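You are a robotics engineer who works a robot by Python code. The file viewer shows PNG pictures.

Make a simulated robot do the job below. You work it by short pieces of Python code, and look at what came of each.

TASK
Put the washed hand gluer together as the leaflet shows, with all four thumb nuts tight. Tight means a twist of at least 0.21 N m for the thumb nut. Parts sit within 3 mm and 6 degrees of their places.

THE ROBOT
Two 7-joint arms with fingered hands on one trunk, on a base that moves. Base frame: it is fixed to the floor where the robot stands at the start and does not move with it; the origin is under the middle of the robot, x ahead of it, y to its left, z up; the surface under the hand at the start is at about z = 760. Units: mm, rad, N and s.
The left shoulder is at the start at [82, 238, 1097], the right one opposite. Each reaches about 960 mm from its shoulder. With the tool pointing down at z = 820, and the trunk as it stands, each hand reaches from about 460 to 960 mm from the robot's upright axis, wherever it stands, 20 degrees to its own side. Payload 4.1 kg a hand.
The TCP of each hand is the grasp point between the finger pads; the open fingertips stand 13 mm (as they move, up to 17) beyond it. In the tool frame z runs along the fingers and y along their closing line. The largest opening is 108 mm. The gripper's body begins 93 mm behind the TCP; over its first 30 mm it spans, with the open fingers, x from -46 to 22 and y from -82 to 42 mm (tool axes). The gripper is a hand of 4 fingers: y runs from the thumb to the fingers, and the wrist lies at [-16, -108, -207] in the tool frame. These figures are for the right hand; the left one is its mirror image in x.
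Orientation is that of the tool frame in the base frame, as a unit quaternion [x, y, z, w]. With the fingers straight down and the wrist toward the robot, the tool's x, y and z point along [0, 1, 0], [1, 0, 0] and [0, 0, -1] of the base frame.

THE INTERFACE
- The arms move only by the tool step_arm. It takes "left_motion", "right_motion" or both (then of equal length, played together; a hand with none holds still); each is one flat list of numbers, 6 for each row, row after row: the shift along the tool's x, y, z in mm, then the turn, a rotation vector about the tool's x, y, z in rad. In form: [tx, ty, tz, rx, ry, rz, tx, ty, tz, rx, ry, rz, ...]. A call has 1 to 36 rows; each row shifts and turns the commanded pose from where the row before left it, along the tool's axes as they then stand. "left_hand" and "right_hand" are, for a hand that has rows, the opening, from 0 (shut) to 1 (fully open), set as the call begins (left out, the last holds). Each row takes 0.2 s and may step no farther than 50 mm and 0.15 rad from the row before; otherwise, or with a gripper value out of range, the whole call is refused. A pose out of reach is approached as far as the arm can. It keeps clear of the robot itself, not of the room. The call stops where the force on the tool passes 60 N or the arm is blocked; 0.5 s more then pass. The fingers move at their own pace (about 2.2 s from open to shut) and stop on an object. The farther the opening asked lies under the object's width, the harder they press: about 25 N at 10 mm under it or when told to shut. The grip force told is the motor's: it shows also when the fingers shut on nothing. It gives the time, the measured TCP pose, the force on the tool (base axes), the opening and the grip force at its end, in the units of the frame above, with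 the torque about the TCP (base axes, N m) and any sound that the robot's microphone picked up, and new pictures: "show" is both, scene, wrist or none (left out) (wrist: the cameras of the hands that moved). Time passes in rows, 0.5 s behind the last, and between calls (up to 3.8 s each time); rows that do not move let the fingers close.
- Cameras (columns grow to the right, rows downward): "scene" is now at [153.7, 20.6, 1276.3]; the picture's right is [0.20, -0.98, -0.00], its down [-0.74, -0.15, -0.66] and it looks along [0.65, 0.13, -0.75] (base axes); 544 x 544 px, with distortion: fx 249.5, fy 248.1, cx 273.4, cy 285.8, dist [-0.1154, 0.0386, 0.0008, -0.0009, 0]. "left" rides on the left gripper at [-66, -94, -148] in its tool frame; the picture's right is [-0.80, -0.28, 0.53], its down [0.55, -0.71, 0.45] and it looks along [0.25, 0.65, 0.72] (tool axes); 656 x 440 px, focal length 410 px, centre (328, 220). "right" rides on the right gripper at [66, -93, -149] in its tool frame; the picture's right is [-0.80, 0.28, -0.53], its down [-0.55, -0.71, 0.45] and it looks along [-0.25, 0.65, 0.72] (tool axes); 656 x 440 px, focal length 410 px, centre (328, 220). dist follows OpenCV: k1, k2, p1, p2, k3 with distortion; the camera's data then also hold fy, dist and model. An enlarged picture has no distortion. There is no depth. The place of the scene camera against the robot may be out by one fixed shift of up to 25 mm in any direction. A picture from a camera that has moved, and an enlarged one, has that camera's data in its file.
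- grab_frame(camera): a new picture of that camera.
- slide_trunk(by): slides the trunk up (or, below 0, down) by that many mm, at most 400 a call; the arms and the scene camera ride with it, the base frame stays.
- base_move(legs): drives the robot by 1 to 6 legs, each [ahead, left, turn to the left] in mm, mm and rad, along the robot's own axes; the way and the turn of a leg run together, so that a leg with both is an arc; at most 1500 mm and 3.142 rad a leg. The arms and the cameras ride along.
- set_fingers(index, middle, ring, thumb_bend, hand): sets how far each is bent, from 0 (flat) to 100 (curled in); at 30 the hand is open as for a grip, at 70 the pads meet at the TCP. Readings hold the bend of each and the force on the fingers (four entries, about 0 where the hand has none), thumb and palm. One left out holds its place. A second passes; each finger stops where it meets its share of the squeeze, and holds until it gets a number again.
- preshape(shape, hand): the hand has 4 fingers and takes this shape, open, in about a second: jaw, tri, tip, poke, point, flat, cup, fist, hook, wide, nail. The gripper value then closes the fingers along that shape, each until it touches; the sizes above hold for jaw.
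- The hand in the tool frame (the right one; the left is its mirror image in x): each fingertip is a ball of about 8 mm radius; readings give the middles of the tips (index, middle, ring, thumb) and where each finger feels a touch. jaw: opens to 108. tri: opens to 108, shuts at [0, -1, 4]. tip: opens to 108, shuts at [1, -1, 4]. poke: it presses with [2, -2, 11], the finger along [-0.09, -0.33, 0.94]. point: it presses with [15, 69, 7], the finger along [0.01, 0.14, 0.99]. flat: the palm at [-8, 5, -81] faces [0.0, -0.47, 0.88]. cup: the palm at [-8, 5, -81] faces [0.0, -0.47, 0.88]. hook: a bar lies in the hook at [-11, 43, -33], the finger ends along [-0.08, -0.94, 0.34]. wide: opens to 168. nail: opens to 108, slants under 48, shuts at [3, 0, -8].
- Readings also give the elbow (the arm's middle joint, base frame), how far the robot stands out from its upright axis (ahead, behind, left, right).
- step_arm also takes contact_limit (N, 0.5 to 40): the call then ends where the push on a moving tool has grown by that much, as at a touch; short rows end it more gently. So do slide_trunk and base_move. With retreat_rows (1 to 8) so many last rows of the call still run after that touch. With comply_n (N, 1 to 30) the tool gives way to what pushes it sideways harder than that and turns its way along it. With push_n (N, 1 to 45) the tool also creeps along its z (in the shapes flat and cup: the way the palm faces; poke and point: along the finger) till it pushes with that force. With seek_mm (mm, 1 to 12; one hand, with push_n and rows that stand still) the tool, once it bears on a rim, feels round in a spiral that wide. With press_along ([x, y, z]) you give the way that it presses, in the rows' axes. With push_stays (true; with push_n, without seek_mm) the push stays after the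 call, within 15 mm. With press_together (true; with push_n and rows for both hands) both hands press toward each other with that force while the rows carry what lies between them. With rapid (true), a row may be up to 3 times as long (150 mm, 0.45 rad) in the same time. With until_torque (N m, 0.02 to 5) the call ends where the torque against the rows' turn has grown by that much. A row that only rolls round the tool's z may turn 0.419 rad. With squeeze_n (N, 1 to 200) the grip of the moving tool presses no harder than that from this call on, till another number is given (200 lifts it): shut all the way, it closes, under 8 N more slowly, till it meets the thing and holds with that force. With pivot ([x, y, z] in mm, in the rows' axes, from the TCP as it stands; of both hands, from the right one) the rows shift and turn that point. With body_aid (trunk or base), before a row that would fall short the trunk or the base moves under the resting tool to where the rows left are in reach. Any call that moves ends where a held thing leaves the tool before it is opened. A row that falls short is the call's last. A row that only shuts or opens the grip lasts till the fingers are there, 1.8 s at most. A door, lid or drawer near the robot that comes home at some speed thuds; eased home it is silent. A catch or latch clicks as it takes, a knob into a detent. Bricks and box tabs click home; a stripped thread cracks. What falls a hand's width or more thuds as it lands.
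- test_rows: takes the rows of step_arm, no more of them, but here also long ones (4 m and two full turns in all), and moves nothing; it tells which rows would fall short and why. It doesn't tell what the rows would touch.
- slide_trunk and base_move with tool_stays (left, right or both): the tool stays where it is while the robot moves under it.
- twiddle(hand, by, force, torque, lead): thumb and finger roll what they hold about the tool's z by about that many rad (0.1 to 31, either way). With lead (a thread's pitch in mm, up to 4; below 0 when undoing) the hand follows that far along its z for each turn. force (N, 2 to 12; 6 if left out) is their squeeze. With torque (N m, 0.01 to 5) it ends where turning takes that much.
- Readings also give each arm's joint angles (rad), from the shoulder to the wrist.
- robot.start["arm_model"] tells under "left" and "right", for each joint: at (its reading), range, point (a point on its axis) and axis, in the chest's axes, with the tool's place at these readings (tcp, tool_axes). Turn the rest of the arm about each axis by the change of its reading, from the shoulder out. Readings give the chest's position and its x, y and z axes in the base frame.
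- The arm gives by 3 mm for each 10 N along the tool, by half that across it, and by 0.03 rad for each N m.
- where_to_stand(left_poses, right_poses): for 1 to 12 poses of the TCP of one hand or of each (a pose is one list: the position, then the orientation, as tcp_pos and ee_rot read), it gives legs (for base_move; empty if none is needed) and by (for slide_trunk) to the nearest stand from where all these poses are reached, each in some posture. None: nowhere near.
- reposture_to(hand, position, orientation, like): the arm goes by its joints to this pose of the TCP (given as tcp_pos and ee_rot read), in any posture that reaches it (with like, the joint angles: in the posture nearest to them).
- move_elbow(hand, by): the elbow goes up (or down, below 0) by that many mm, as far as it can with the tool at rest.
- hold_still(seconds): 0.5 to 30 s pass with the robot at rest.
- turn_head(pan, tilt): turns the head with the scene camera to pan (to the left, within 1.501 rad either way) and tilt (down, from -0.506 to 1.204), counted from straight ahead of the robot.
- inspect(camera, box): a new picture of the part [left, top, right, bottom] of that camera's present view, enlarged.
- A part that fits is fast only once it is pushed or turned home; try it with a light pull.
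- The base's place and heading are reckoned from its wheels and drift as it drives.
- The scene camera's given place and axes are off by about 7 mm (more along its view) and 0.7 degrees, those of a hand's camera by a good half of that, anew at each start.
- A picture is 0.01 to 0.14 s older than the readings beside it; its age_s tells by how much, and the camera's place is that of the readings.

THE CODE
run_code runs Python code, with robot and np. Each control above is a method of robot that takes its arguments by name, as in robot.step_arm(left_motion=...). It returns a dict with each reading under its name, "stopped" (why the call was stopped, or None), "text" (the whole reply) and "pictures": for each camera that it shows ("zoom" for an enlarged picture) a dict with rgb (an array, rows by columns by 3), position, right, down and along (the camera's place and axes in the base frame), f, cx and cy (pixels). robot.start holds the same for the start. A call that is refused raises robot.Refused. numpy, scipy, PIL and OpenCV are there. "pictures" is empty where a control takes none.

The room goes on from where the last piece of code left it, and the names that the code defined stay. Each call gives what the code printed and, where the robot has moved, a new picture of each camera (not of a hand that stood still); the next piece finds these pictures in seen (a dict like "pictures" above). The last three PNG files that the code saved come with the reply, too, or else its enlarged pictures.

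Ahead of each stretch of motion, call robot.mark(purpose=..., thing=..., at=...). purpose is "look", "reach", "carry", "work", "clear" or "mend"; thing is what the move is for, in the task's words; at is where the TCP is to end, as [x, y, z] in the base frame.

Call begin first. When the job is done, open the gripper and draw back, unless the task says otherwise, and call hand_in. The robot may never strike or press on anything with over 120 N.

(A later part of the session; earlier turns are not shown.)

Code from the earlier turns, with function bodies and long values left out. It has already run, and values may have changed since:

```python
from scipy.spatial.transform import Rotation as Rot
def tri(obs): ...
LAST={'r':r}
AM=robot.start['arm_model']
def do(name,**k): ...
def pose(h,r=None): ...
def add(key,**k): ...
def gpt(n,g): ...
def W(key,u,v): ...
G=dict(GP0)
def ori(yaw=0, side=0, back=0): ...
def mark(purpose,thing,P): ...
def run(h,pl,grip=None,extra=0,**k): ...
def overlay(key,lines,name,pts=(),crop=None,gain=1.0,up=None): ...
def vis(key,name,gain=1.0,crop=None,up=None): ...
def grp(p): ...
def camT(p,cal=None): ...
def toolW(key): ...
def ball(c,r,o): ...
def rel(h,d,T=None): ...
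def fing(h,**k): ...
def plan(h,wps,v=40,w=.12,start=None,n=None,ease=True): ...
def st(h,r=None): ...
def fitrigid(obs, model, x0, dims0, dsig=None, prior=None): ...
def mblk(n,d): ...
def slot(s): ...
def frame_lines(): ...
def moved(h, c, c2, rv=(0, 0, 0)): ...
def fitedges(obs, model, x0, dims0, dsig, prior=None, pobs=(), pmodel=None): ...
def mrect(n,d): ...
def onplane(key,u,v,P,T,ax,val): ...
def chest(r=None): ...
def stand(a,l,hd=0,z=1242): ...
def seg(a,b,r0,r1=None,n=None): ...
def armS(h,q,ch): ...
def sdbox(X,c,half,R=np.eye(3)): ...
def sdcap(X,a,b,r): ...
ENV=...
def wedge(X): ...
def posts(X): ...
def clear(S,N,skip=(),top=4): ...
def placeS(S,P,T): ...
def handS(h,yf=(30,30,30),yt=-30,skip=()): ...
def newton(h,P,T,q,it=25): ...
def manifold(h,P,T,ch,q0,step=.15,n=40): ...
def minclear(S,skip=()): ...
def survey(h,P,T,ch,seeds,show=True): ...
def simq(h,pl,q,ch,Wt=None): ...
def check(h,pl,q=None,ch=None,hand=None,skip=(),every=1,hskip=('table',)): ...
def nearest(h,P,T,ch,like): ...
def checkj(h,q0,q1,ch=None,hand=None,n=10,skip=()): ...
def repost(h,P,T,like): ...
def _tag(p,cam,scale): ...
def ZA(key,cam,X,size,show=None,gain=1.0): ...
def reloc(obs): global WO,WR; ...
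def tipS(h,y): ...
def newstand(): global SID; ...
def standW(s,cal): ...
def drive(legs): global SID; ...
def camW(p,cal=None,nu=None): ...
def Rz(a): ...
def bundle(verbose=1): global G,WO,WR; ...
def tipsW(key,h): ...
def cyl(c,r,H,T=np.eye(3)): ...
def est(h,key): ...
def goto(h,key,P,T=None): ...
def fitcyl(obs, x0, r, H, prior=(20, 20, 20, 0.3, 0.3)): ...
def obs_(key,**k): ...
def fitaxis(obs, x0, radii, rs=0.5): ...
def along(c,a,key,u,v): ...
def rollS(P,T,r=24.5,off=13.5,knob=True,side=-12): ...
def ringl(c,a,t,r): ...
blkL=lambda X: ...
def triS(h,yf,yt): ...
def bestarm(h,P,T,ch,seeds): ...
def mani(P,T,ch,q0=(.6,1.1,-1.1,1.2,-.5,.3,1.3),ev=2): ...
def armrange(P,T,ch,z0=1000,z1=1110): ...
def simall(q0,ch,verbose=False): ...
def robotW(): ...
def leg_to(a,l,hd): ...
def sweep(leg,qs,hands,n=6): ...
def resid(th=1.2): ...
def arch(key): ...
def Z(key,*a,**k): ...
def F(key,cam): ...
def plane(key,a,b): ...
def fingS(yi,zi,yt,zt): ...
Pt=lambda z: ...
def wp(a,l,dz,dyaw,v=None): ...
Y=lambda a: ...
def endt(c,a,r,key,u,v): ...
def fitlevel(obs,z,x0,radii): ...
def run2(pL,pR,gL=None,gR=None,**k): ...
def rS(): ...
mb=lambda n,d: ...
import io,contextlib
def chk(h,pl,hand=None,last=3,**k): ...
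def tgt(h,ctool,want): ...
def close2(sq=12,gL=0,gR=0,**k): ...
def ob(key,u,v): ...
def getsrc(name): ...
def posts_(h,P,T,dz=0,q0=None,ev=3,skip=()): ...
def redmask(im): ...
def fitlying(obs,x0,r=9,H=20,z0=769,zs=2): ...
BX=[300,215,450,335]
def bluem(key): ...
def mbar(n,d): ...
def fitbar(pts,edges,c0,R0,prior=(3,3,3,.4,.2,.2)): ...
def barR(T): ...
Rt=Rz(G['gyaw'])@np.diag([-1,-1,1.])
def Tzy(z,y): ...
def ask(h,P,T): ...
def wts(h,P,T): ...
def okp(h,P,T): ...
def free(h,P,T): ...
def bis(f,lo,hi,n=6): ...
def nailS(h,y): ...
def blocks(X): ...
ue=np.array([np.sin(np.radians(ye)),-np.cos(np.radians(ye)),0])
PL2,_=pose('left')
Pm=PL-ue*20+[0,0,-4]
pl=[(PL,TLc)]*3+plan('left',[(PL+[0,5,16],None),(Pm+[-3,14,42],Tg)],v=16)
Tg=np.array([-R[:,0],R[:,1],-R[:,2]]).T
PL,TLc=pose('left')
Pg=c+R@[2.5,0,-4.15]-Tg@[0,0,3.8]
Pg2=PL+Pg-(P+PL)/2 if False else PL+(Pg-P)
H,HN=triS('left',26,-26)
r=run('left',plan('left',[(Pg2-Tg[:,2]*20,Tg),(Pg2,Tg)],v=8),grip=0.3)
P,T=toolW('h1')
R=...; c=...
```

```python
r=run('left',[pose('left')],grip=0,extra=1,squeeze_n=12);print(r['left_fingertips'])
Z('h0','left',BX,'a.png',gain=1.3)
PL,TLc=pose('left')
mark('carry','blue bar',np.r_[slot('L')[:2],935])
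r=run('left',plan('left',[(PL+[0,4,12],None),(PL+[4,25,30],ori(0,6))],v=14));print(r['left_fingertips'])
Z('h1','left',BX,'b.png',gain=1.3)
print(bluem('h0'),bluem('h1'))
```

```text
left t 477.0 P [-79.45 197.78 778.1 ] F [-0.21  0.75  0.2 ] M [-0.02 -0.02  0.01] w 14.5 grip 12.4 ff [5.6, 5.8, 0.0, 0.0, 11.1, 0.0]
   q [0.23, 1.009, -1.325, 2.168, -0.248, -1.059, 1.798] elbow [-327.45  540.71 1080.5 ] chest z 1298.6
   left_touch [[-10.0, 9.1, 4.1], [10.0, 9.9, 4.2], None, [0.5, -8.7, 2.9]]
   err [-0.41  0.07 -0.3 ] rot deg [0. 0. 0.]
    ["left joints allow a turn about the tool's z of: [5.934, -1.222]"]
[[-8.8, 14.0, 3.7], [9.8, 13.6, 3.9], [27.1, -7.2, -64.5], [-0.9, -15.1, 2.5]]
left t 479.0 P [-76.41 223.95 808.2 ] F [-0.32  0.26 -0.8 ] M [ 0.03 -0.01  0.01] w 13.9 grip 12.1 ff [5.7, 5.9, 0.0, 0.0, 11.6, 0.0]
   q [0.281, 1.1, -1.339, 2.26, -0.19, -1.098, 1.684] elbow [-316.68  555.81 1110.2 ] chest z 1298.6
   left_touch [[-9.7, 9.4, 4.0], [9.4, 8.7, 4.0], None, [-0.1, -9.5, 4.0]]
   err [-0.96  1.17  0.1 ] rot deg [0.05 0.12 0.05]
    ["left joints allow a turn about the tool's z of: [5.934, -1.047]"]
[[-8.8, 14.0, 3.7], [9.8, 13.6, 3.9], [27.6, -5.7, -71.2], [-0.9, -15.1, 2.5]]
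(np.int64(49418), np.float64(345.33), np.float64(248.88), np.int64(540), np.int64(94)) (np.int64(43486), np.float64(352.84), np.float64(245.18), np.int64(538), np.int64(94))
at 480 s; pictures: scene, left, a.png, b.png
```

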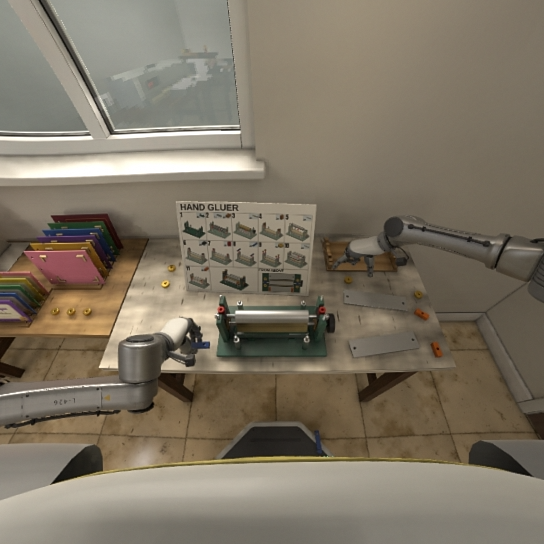

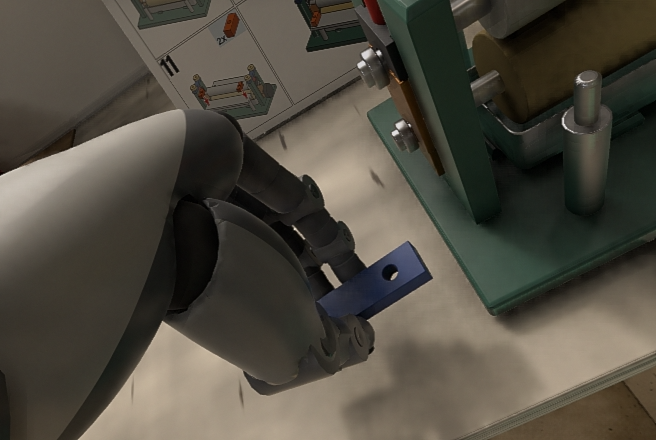

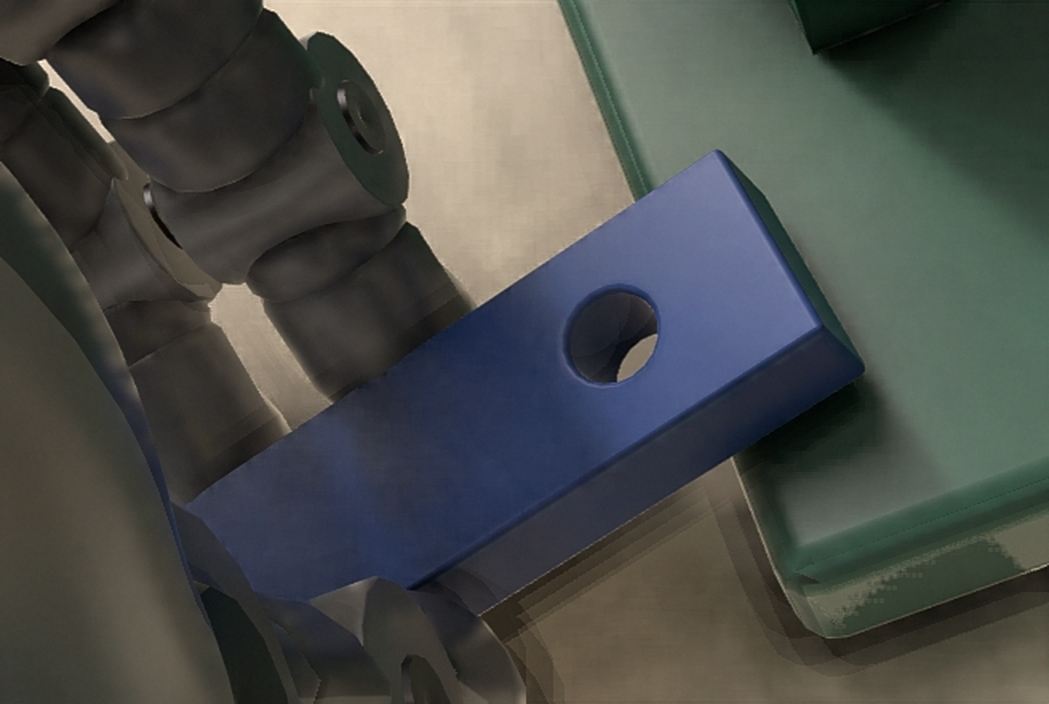

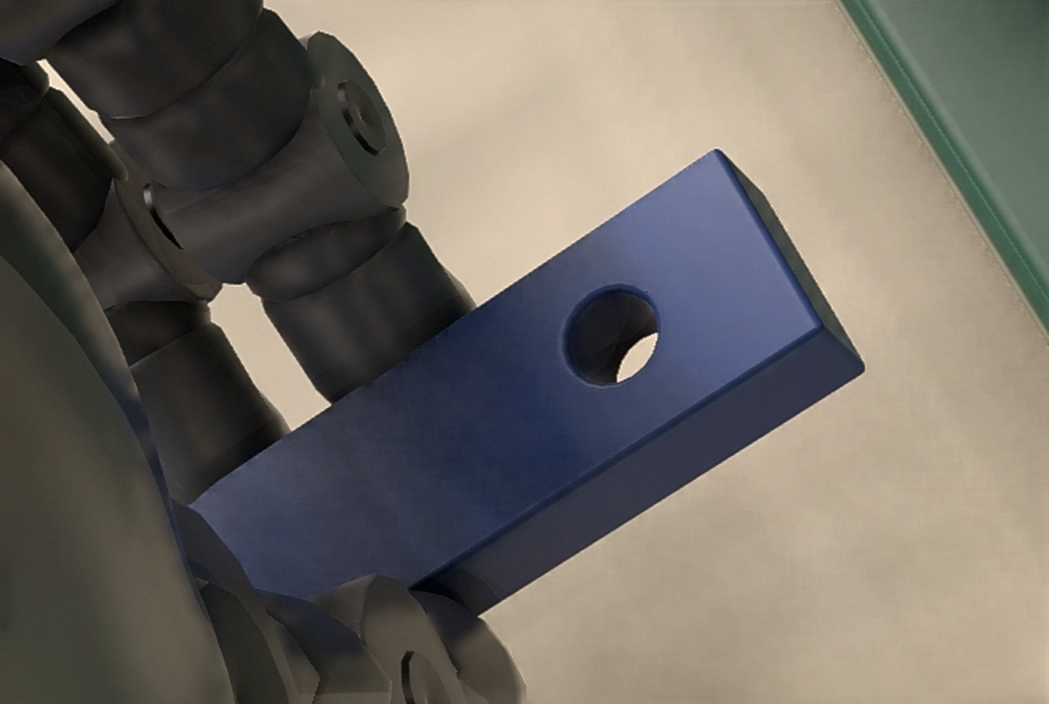

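```python
P,T=toolW('h1')
c,R=fitbar([('h1','hole',612,335),('h1','ci',717,150),('h1','ct',820,325),('h1','ctb',864,369)],[('h1','ci',200,494),('h1','ci',480,307),('h1','ct',420,583),('h1','ctb',490,609)],P+T@[2.7,0,-.5],barR(T),prior=(1,.7,.7,.1,.1,.1))
CB=T.T@(c-P);RB=T.T@R;print(CB)
TB=Rt@RB.T;PB=np.r_[slot('L')[:2],934]-TB@CB;print(PB)
PL,TLc=pose('left')
pl=plan('left',[([-25,250,850],ori(-35)),([-8,235,915],ori(-78)),(PB+[0,45,14],TB),(PB+[0,8,11],TB,20),(PB,TB,10)],v=30,w=.13)
b=io.StringIO()
with contextlib.redirect_stdout(b): q1=check('left',pl,hand=triS('left',15,-15),every=3)
print(b.getvalue())
def barclear(pl):
    o=[]
    for p,t in pl:
        c=p+t@CB;R=t@RB;X=np.array([c+R@[x,y,z] for x in np.linspace(-43.5,43.5,12) for y in(-8.6,8.6) for z in(0,-8.3)]);o.append(int(min(ENV[e](X).min() for e in('posts','blocks','silver'))))
    return o
print(barclear(pl))
```

```text
centre [-75.83 227.23 809.33] roll/pitch/yaw [-0.44 -1.14  0.64] sd [0.35 0.15 0.58] [0.93 1.22 0.75] rms 0.61
[ 2.85 -1.13 -1.  ]
[-14.2  141.65 932.95]
0 [-76. 224. 808.] [ 0.28  1.1  -1.34  2.26 -0.19 -1.1   1.68] lim4 0.25 el [-317.  557. 1112.] (166, 'wrist', 'posts') (47, 'index', 'blocks') 
3 [-46. 242. 827.] [ 0.42  1.22 -1.39  2.23 -0.08 -0.84  1.47] lim4 0.28 el [-291.  576. 1165.] (178, 'wrist', 'posts') (45, 'index', 'blocks') 
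6 [-23. 250. 855.] [ 0.66  1.33 -1.53  2.21  0.12 -0.55  1.12] lim4 0.30 el [-258.  583. 1227.] (201, 'wrist', 'posts') (49, 'index', 'blocks') 
9 [-11. 245. 886.] [ 1.07  1.37 -1.89  2.19  0.46 -0.25  0.68] lim4 0.32 el [-211.  570. 1301.] (224, 'wrist', 'posts') (52, 'index', 'blocks') 
12 [-10. 225. 927.] [ 1.66  1.21 -2.49  2.17  0.67  0.09  0.4 ] lim3 0.08 el [-137.  505. 1406.] (246, 'wrist', 'posts') (55, 'middle', 'posts') 
15 [-14. 159. 946.] [ 1.73  1.08 -2.46  2.2   0.67  0.07  0.42] lim3 0.10 el [-102.  463. 1419.] (223, 'wrist', 'posts') (22, 'index', 'posts') 
18 [-14. 142. 933.] [ 1.66  1.05 -2.38  2.19  0.67  0.01  0.43] lim3 0.19 el [ -93.  460. 1397.] (204, 'wrist', 'posts') (17, 'index', 'posts') 

[33, 37, 43, 47, 50, 51, 51, 53, 55, 59, 64, 69, 66, 50, 35, 23, 18, 13, 11]
at 480 s; pictures: none, as the robot has not moved
```

```python
for n in ['plan','run','run2','check','chk','simq','ori','posts_','repost','checkj','barclear','fitbar','mbar','barR','ZA','Z','F','close2','mark']:
    try:
        print(getsrc(n)); print('-----')
    except Exception as e: print(n,'ERR',e)
```

```text
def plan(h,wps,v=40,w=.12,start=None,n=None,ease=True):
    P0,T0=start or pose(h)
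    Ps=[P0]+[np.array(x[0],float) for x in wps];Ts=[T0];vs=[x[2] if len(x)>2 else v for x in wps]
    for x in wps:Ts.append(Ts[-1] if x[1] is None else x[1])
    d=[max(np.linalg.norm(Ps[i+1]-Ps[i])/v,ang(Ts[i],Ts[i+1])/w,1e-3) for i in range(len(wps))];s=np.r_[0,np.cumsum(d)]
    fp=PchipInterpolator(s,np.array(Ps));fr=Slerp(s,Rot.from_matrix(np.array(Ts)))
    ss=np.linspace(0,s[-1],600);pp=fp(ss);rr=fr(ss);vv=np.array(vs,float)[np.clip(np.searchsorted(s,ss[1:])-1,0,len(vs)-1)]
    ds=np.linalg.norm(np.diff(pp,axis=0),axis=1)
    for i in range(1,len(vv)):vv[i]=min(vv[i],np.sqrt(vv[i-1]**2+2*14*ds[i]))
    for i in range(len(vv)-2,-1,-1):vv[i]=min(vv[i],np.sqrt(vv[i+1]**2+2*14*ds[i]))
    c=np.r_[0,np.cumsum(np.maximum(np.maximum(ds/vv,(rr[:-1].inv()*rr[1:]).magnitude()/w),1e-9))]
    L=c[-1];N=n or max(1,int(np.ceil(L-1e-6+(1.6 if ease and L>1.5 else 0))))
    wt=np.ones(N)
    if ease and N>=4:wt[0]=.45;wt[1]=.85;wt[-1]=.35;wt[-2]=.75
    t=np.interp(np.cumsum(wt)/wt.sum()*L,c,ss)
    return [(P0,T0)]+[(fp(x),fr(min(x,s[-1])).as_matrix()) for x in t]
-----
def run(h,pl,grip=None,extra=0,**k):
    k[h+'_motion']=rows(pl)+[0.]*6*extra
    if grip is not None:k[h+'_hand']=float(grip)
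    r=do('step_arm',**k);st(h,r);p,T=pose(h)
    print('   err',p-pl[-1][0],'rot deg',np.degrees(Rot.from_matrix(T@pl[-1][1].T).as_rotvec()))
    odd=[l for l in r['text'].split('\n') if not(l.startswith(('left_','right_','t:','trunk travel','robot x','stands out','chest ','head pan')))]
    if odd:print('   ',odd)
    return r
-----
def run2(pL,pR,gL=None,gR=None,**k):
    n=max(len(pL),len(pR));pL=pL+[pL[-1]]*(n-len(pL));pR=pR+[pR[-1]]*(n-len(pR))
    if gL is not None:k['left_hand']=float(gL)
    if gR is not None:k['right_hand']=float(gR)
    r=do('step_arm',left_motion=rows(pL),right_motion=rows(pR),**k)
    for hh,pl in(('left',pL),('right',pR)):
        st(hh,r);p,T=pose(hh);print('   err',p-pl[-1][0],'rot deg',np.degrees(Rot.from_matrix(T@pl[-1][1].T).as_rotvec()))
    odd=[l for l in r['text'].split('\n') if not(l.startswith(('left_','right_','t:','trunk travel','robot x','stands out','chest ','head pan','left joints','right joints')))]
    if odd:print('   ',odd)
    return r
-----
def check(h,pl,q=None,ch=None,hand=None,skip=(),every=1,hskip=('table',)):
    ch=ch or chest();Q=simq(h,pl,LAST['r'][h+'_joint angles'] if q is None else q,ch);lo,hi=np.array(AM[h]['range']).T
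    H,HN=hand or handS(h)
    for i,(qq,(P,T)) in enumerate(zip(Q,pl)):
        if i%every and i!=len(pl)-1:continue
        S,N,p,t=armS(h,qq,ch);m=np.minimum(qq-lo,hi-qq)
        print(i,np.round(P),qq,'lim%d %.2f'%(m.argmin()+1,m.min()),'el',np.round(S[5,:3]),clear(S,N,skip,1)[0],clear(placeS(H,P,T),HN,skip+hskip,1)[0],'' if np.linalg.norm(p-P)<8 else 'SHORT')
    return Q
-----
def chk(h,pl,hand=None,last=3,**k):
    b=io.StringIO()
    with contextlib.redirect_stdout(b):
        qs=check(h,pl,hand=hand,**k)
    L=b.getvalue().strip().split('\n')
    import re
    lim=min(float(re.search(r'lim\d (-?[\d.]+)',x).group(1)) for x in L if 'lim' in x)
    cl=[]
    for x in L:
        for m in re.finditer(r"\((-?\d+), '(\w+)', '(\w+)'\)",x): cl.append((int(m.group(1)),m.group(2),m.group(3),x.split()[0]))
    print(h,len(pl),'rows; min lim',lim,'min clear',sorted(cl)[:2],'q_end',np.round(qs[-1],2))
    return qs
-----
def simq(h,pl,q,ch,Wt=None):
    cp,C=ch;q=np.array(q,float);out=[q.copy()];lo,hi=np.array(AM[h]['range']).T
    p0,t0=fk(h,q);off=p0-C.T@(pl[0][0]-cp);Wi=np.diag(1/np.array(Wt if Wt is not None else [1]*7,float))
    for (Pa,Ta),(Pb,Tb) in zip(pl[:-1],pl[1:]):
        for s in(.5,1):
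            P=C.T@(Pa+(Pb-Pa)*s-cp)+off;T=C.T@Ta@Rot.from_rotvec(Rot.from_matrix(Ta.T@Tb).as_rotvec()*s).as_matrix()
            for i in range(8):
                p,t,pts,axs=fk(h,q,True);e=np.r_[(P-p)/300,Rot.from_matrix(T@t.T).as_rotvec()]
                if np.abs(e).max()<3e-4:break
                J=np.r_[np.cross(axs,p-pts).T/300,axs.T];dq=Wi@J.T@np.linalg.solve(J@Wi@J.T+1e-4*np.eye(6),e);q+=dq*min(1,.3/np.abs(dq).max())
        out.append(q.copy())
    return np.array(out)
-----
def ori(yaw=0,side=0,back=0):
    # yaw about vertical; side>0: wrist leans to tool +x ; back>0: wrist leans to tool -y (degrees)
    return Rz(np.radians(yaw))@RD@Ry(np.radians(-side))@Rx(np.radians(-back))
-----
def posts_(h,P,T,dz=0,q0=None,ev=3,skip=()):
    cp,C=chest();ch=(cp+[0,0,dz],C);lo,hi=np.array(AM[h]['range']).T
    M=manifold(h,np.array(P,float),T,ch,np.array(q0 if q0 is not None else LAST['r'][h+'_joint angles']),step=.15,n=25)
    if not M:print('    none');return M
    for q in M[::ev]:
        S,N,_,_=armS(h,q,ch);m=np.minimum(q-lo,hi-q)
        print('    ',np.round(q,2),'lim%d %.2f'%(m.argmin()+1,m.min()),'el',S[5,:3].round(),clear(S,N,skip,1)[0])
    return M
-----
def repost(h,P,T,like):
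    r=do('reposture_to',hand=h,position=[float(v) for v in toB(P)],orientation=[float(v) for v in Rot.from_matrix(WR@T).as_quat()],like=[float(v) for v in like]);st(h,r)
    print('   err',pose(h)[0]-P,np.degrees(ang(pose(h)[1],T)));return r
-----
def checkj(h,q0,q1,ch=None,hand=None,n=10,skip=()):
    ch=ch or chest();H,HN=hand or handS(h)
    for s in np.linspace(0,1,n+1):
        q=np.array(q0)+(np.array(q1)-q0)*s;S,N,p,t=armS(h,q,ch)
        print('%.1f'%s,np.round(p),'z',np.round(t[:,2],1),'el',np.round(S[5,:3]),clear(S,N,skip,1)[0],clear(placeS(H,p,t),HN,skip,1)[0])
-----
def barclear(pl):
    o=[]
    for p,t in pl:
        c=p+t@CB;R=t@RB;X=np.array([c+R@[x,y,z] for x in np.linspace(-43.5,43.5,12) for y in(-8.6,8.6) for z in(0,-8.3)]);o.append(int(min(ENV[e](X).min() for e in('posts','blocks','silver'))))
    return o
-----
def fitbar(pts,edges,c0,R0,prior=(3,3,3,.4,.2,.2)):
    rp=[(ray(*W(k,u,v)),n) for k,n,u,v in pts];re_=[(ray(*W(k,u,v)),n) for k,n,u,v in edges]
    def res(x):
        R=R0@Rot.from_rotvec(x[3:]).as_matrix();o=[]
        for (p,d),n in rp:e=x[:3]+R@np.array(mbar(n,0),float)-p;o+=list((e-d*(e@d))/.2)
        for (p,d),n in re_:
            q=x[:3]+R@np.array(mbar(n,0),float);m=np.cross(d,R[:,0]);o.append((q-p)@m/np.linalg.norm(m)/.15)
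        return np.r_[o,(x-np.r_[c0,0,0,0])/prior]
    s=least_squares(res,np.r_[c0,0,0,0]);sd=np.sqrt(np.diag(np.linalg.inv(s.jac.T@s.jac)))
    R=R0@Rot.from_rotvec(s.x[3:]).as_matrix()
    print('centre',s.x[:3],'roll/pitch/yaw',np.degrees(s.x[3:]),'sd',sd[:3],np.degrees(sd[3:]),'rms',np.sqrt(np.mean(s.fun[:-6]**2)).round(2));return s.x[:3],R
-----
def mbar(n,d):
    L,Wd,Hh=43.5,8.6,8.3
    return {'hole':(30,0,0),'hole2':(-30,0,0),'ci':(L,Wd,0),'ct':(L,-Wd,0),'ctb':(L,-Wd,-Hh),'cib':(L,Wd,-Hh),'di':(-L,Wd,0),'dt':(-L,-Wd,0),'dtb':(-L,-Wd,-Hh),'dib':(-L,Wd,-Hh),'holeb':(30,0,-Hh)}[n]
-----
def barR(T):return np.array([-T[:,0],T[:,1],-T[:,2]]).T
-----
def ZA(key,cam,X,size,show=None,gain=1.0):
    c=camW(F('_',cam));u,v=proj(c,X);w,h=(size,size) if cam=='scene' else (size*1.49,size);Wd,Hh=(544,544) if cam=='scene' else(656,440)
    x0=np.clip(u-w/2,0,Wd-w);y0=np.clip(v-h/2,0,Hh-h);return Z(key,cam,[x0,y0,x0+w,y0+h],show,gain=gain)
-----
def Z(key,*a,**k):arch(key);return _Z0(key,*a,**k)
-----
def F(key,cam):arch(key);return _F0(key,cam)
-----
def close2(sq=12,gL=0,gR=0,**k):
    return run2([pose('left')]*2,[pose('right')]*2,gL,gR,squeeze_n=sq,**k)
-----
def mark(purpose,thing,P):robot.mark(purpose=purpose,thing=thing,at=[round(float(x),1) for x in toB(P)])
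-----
at 480 s; pictures: none, as the robot has not moved
```

```python
h='left'
print(pose(h)[0],LAST['r']['left_joint angles'],PB,np.round(TB,2), chest())
print(AM['left']['range'])
def yawT(T,d):return Rz(np.radians(d))@T
yb=np.degrees(np.arctan2(TB[1,1],TB[0,1]));print('yaw',yb)
def pv(wps,**k):
    pl=plan(h,wps,**k)
    Q=simq(h,pl,LAST['r'][h+'_joint angles'],chest());lo,hi=np.array(AM[h]['range']).T
    m=np.minimum(Q-lo,hi-Q)
    print(len(pl),'lim',m.min(0).round(2),'minq6',np.abs(Q[:,5]).min().round(2),'maxdq',np.abs(np.diff(Q,axis=0)).max().round(2),'end',Q[-1].round(2),'bar',min(barclear(pl)[3:]))
    return pl
tail=[(PB+[0,45,14],TB,25),(PB+[0,8,11],TB,15),(PB,TB,8)]
pA=pv([((-25,250,850),ori(-35,0)),((-8,235,915),ori(-78,0))]+tail)
pB=pv([((-50,250,880),ori(-10,0)),((-5,245,940),ori(-50,0))]+tail)
pC=pv([((-30,270,870),ori(-5,0)),((10,260,940),ori(-50,0))]+tail)
pD=pv([((-65,232,880),ori(-10,3)),((-35,220,945),ori(-50,0))]+tail)
```

```text
[-76.41 223.95 808.2 ] [0.281, 1.1, -1.339, 2.26, -0.19, -1.098, 1.684] [-14.2  141.65 932.95] [[ 1.   -0.02  0.02]
 [-0.02 -1.   -0.01]
 [ 0.02  0.01 -1.  ]] (array([-477.28,   -3.91, 1298.6 ]), array([[ 1.,  0.,  0.],
       [-0.,  1.,  0.],
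       [-0., -0.,  1.]]))
[[-1.15192, 2.96706], [-0.40143, 2.56563], [-2.56563, 2.56563], [0.03491, 2.51327], [-2.86234, 2.86234], [-2.00713, 2.00713], [-3.00197, 3.00197]]
yaw -91.21228773390837
21 lim [1.2  1.19 0.02 0.25 2.19 0.91 1.32] minq6 0.01 maxdq 0.21 end [ 1.66  1.05 -2.38  2.19  0.66  0.02  0.44] bar 11
21 lim [1.43 1.11 0.56 0.11 1.19 0.91 1.32] minq6 0.3 maxdq 0.24 end [ 1.45  1.15 -1.98  2.27  1.36 -0.3  -0.25] bar 11
22 lim [1.43 1.1  0.58 0.17 1.2  0.91 1.32] minq6 0.29 maxdq 0.21 end [ 1.44  1.15 -1.96  2.27  1.36 -0.31 -0.25] bar 11
21 lim [1.43 1.13 0.55 0.05 1.19 0.91 1.32] minq6 0.29 maxdq 0.29 end [ 1.46  1.15 -2.    2.26  1.35 -0.29 -0.24] bar 11
at 480 s; pictures: none, as the robot has not moved
```

```python
print(getsrc('triS'))
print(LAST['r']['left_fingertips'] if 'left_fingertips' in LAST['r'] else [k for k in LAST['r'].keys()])
q=check(h,pC,hand=triS(h,16,-16));print(barclear(pC))
```

```text
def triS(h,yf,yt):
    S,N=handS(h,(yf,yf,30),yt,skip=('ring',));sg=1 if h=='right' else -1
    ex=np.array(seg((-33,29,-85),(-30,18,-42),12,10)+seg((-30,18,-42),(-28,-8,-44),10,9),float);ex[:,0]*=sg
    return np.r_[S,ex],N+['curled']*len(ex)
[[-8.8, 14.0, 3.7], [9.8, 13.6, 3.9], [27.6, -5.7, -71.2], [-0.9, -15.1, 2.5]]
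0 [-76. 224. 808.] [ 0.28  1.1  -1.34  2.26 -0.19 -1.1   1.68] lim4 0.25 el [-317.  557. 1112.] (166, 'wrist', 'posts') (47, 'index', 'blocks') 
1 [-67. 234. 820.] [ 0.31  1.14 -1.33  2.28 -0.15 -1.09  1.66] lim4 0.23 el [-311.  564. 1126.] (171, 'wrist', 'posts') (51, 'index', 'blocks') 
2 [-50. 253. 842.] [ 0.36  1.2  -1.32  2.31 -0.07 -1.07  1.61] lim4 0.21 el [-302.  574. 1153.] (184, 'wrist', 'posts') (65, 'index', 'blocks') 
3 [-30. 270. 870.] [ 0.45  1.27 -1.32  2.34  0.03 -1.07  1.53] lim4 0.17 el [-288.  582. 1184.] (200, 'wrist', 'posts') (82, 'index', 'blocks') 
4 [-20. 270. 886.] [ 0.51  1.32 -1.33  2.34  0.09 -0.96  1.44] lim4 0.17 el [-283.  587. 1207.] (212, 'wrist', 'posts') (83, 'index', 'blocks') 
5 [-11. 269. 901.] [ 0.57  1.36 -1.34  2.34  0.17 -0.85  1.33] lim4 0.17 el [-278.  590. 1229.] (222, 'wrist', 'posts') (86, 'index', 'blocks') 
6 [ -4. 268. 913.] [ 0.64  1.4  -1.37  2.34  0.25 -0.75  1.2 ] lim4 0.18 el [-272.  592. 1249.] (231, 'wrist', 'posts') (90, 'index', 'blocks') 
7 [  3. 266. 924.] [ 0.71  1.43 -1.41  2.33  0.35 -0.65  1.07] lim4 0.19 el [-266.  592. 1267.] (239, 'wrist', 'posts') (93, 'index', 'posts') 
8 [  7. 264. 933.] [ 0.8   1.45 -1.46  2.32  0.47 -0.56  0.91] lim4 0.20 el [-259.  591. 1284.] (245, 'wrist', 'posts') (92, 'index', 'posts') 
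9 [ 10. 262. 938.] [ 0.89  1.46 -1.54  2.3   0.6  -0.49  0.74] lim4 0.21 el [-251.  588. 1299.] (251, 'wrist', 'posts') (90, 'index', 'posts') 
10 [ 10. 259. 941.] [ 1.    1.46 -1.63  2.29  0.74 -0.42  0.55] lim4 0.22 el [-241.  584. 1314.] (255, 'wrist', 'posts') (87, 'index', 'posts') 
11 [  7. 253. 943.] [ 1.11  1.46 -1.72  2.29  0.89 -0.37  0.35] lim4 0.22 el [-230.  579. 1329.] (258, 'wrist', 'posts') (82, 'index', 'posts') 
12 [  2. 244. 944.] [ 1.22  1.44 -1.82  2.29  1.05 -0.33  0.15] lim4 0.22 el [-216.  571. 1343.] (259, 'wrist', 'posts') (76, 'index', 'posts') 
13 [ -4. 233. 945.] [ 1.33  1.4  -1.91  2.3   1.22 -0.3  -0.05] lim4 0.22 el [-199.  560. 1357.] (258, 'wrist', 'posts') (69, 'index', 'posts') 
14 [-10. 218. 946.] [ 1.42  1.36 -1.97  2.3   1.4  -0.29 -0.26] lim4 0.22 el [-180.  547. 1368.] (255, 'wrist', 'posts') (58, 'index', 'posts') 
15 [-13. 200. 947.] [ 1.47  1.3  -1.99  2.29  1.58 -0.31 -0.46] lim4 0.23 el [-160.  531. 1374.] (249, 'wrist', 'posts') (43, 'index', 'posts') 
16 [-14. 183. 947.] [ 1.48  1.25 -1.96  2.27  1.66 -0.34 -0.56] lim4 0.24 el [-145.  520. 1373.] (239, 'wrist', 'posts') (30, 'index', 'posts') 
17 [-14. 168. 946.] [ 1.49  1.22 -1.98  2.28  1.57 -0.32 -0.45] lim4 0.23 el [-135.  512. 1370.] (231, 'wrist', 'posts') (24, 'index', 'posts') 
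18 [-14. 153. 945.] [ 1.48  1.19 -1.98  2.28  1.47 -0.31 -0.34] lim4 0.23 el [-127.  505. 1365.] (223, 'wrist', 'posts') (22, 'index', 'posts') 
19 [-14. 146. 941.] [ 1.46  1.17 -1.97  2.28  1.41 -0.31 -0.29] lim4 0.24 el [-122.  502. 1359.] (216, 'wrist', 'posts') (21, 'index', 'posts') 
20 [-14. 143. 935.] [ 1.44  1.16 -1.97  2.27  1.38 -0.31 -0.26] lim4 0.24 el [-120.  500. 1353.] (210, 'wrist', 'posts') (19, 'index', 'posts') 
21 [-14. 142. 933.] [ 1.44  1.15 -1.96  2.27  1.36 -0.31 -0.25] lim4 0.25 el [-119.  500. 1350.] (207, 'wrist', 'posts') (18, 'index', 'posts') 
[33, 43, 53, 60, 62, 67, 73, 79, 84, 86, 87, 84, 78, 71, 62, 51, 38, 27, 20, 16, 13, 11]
at 480 s; pictures: none, as the robot has not moved
```

```python
mark('carry','blue bar',PB)
r=run(h,pC)
print(r['left_fingertips'],r['left_opening'] if 'left_opening' in r else '')
Z('b1h','left',[250,170,500,380],'a.png')
ZA('b1s','scene',np.array([-12,142,915.]),90,'b.png')
```

```text
left t 485.6 P [-13.59 141.47 933.2 ] F [ 0.19  0.9  -0.9 ] M [-0.01 -0.02  0.01] w 13.9 grip 12.0 ff [5.6, 5.7, 0.1, 0.0, 11.3, 0.1]
   q [1.456, 1.154, -1.988, 2.274, 1.335, -0.298, -0.223] elbow [-119.87  496.19 1350.4 ] chest z 1296.2
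   left_touch [[-9.9, 8.8, 4.7], [9.7, 7.7, 4.1], None, [0.0, -8.3, 3.3]]
   err [ 0.61 -0.19  0.25] rot deg [0.23 0.12 0.32]
    ["left joints allow a turn about the tool's z of: [0.0, 0.0]"]
[[-9.9, 14.3, 3.5], [9.8, 13.6, 3.9], [27.6, -5.7, -71.2], [-0.9, -15.1, 2.5]]
at 487 s; pictures: scene, left, a.png, b.png
```

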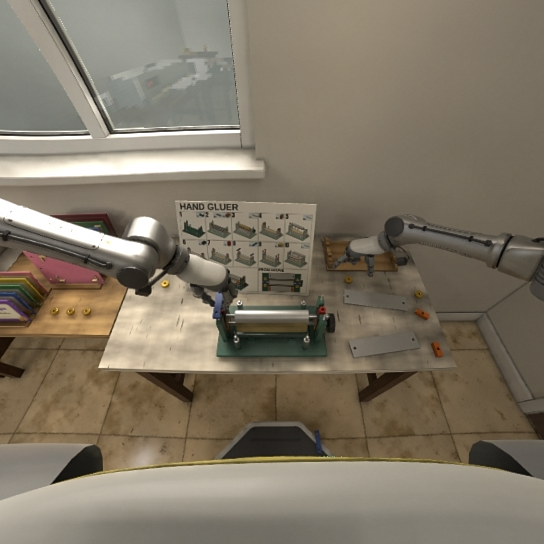

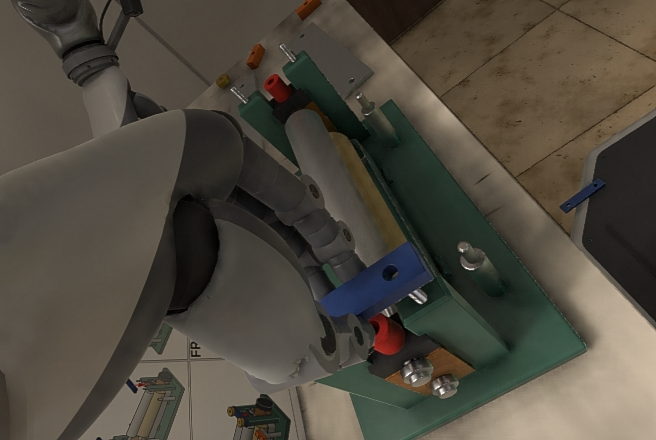

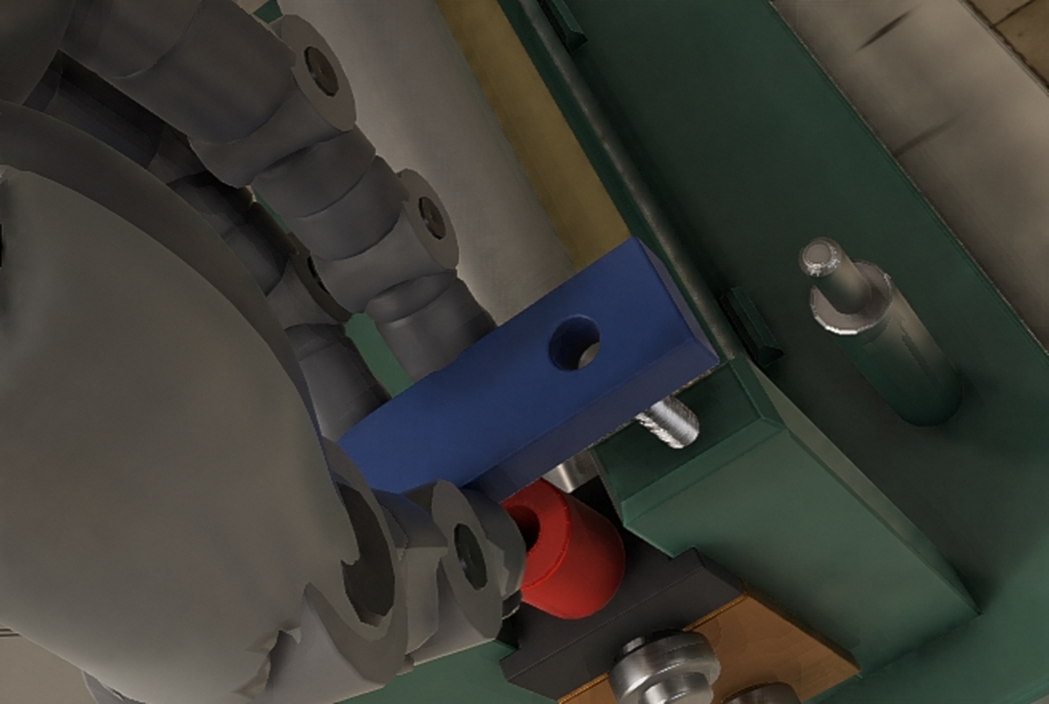

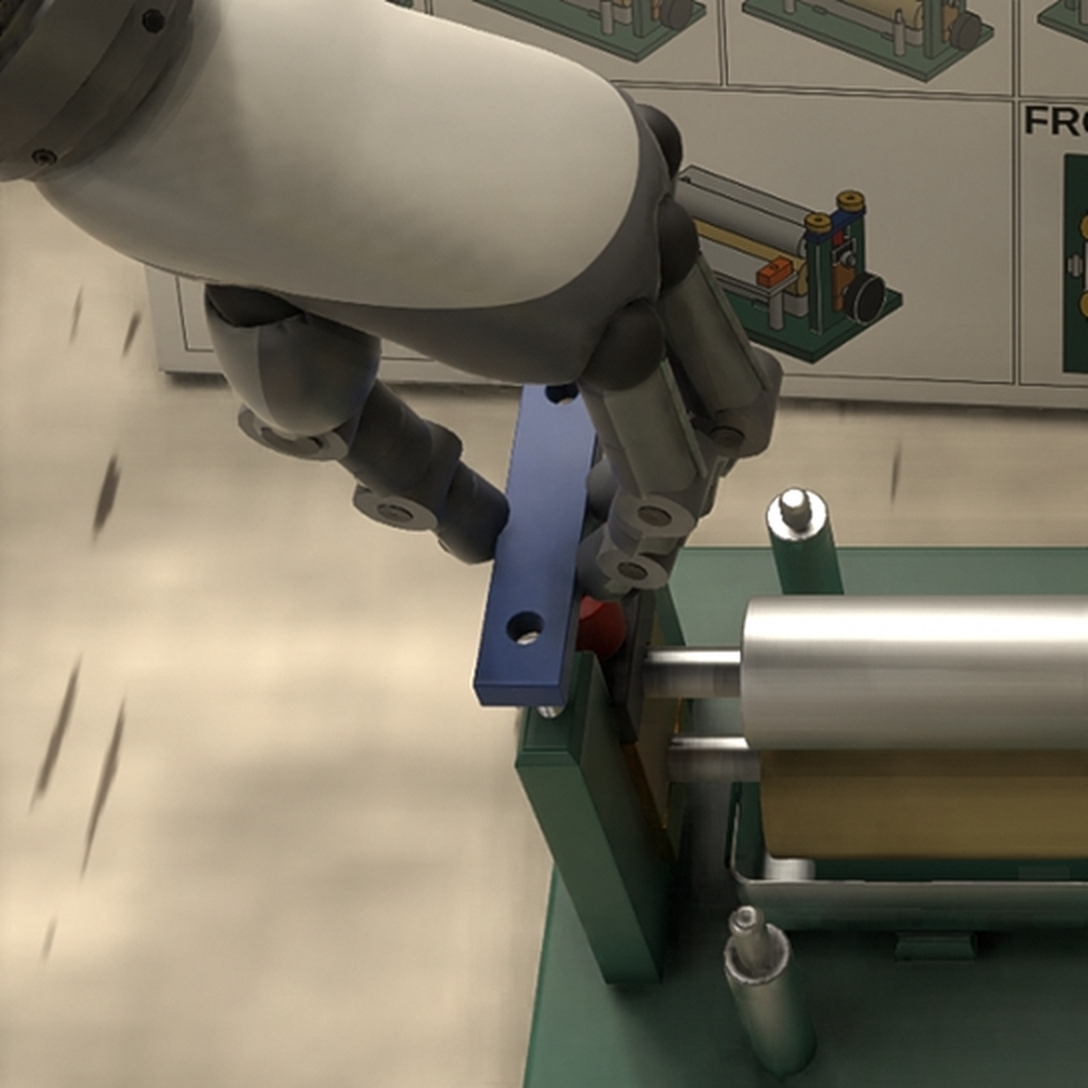

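```python
for n in ['gpt','add','bundle','W','overlay','tri']:
    try:print(getsrc(n))
    except Exception as e:print(n,e)
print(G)
```

```text
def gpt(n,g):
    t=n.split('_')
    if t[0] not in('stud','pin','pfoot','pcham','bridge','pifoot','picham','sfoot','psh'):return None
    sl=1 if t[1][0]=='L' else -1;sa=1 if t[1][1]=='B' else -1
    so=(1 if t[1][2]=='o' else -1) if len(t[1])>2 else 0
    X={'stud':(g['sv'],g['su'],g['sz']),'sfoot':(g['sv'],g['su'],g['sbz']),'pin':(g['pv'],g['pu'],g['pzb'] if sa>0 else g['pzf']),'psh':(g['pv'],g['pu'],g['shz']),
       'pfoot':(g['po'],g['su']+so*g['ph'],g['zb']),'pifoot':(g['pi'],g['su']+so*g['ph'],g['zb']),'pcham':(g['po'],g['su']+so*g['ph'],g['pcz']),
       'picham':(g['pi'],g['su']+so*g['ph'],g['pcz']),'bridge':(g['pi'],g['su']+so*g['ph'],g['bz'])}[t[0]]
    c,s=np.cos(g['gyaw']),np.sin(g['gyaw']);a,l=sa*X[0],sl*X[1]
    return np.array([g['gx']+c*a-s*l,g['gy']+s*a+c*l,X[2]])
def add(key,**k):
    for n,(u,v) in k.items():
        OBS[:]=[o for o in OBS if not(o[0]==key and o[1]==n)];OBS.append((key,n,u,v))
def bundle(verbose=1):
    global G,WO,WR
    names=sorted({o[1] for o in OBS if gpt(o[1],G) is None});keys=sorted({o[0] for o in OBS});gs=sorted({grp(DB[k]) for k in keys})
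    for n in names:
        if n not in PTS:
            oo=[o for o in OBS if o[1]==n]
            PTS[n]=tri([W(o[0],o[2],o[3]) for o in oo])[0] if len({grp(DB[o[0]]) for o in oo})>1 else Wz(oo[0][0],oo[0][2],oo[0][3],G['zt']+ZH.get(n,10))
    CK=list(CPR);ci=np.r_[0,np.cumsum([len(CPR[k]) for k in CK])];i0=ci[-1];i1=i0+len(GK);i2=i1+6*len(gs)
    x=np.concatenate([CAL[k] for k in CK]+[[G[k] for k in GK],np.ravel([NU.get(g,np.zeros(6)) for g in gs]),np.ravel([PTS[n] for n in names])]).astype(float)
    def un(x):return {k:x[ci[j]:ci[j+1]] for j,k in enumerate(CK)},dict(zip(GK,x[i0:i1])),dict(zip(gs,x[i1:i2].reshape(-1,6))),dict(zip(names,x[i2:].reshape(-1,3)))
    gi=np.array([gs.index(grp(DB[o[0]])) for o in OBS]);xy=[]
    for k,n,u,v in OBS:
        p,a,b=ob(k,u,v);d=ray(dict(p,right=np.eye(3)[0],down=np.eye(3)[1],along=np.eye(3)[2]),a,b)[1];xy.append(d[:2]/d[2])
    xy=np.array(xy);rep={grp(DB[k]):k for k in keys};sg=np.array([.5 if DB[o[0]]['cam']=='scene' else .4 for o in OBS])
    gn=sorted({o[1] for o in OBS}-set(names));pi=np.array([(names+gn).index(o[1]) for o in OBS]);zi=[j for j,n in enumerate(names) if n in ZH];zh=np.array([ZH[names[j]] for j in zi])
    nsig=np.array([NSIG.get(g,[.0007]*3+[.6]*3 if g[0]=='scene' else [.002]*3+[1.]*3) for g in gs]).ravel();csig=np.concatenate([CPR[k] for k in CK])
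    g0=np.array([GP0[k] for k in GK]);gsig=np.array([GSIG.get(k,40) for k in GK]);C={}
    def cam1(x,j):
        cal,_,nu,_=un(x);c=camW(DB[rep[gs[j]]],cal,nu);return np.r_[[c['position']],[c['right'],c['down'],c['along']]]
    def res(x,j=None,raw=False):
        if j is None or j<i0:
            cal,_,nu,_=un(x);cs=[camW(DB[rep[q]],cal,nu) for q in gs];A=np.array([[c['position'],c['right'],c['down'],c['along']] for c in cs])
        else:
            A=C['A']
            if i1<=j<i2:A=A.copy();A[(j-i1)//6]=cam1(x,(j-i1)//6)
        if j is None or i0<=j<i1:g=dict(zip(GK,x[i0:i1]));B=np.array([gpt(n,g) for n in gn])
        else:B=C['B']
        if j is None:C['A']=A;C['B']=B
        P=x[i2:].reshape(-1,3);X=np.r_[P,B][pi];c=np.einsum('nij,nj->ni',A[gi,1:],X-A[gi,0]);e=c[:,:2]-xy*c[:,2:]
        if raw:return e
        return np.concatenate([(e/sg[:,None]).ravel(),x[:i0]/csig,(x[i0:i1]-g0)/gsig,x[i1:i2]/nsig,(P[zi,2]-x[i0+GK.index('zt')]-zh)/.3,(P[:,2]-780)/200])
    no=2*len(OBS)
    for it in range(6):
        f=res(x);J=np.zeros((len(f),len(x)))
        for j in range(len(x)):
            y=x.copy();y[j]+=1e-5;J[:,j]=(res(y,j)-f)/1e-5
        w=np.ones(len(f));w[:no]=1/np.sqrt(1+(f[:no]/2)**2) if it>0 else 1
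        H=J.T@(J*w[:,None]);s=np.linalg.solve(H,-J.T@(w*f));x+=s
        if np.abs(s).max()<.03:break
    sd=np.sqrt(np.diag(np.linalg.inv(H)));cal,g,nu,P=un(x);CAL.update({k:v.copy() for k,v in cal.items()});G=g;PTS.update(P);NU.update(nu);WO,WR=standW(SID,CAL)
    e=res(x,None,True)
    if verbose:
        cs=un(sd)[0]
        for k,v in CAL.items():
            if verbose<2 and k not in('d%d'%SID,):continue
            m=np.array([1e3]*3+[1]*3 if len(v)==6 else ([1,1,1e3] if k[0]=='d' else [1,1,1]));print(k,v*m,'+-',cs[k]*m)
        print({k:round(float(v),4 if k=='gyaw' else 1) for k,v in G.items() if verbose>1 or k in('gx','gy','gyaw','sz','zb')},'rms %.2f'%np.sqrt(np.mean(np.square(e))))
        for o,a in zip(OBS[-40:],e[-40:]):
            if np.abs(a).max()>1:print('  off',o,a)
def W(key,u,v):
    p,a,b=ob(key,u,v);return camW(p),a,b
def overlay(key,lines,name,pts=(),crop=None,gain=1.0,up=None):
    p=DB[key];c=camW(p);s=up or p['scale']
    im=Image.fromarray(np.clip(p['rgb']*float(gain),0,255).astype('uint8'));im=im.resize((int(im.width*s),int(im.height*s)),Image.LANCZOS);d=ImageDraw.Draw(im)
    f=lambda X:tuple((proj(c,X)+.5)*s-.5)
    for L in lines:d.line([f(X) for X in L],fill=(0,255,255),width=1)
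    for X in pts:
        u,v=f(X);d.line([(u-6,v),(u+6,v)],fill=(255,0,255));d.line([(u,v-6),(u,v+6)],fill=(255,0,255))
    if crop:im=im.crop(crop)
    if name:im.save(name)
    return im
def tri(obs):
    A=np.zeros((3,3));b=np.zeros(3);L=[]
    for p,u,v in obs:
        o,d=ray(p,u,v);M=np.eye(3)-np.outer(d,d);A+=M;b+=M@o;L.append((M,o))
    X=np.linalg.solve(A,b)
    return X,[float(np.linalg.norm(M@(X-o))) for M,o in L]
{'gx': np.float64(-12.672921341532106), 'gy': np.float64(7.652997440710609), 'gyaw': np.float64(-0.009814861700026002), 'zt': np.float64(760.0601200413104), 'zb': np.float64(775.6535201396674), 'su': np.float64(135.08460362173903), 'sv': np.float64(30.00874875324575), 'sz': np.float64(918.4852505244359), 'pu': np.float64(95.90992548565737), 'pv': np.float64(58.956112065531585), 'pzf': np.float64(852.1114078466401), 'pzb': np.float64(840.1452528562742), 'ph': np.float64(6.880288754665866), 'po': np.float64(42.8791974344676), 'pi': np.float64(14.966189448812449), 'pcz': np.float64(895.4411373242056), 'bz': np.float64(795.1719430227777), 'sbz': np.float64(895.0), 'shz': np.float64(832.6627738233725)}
at 487 s; pictures: none, as the robot has not moved
```

```python
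add('b1h',pin_LF=(821,254),pcham_LFo=(782,431),picham_LFo=(625,527),pfoot_LFo=(980,611))
add('b1s',pin_LF=(746,916),pin_LB=(795,498),pcham_LFo=(516,767),pcham_LFi=(568,768),pfoot_LFo=(606,981),pfoot_LFi=(659,983))
bundle(1)
P,T=pose(h)
c,R=fitbar([('b1h','hole',574,343),('b1h','ci',636,236),('b1h','ct',694,336),('b1h','ctb',718,362),('b1s','hole',525,627),('b1s','hole2',562,391),('b1s','ci',563,686),('b1s','ct',474,685),('b1s','ctb',477,705)],
  [('b1h','ci',400,399),('b1h','ct',470,486),('b1s','ct',523,386),('b1s','ci',592,450)],P+T@CB,T@RB)
print('pred',P+T@CB)
for n,s in(('hole','stud_LF'),('hole2','stud_LB')):print(n,c+R@np.array(mbar(n,0))+R@[0,0,-8.3],gpt(s,G))
print(np.degrees(Rot.from_matrix(R@Rt.T).as_rotvec()))
def circ(c,r,R=np.eye(3),n=24):return [c+R@[r*np.cos(t),r*np.sin(t),0] for t in np.linspace(0,2*np.pi,n)]
def barlines(c,R):
    g=lambda n:c+R@np.array(mbar(n,0),float)
    return [[g(n) for n in('ci','ct','dt','di','ci')],[g(n) for n in('cib','ctb','dtb','dib','cib')],circ(g('hole'),3.75,R),circ(g('hole2'),3.75,R)]
def studl(s):
    t=gpt('stud_'+s,G);return [circ(t,3),circ(t-[0,0,21.5],3)]
overlay('b1h',barlines(c,R)+studl('LF')+studl('LB'),'a.png');overlay('b1s',barlines(c,R)+studl('LF')+studl('LB'),'b.png')
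```

```text
d5 [ 0.17 -1.09  2.41] +- [0.29 0.4  0.6 ]
{'gx': -12.7, 'gy': 7.6, 'gyaw': -0.0099, 'zb': 775.7, 'sz': 918.5} rms 0.27
  off ('b1s', 'pcham_LFi', 568, 768) [ 2.06 -0.53]
centre [-11.13 142.1  932.13] roll/pitch/yaw [-2.16 -1.12 -0.02] sd [0.08 0.06 0.15] [0.69 0.24 0.11] rms 1.37
pred [-10.75 142.55 934.25]
hole [-41.3  142.57 924.49] [-41.33 143.02 918.54]
hole2 [ 18.68 142.33 923.19] [ 18.68 142.43 918.54]
[2.4  1.23 0.31]
at 487 s; pictures: a.png, b.png
```

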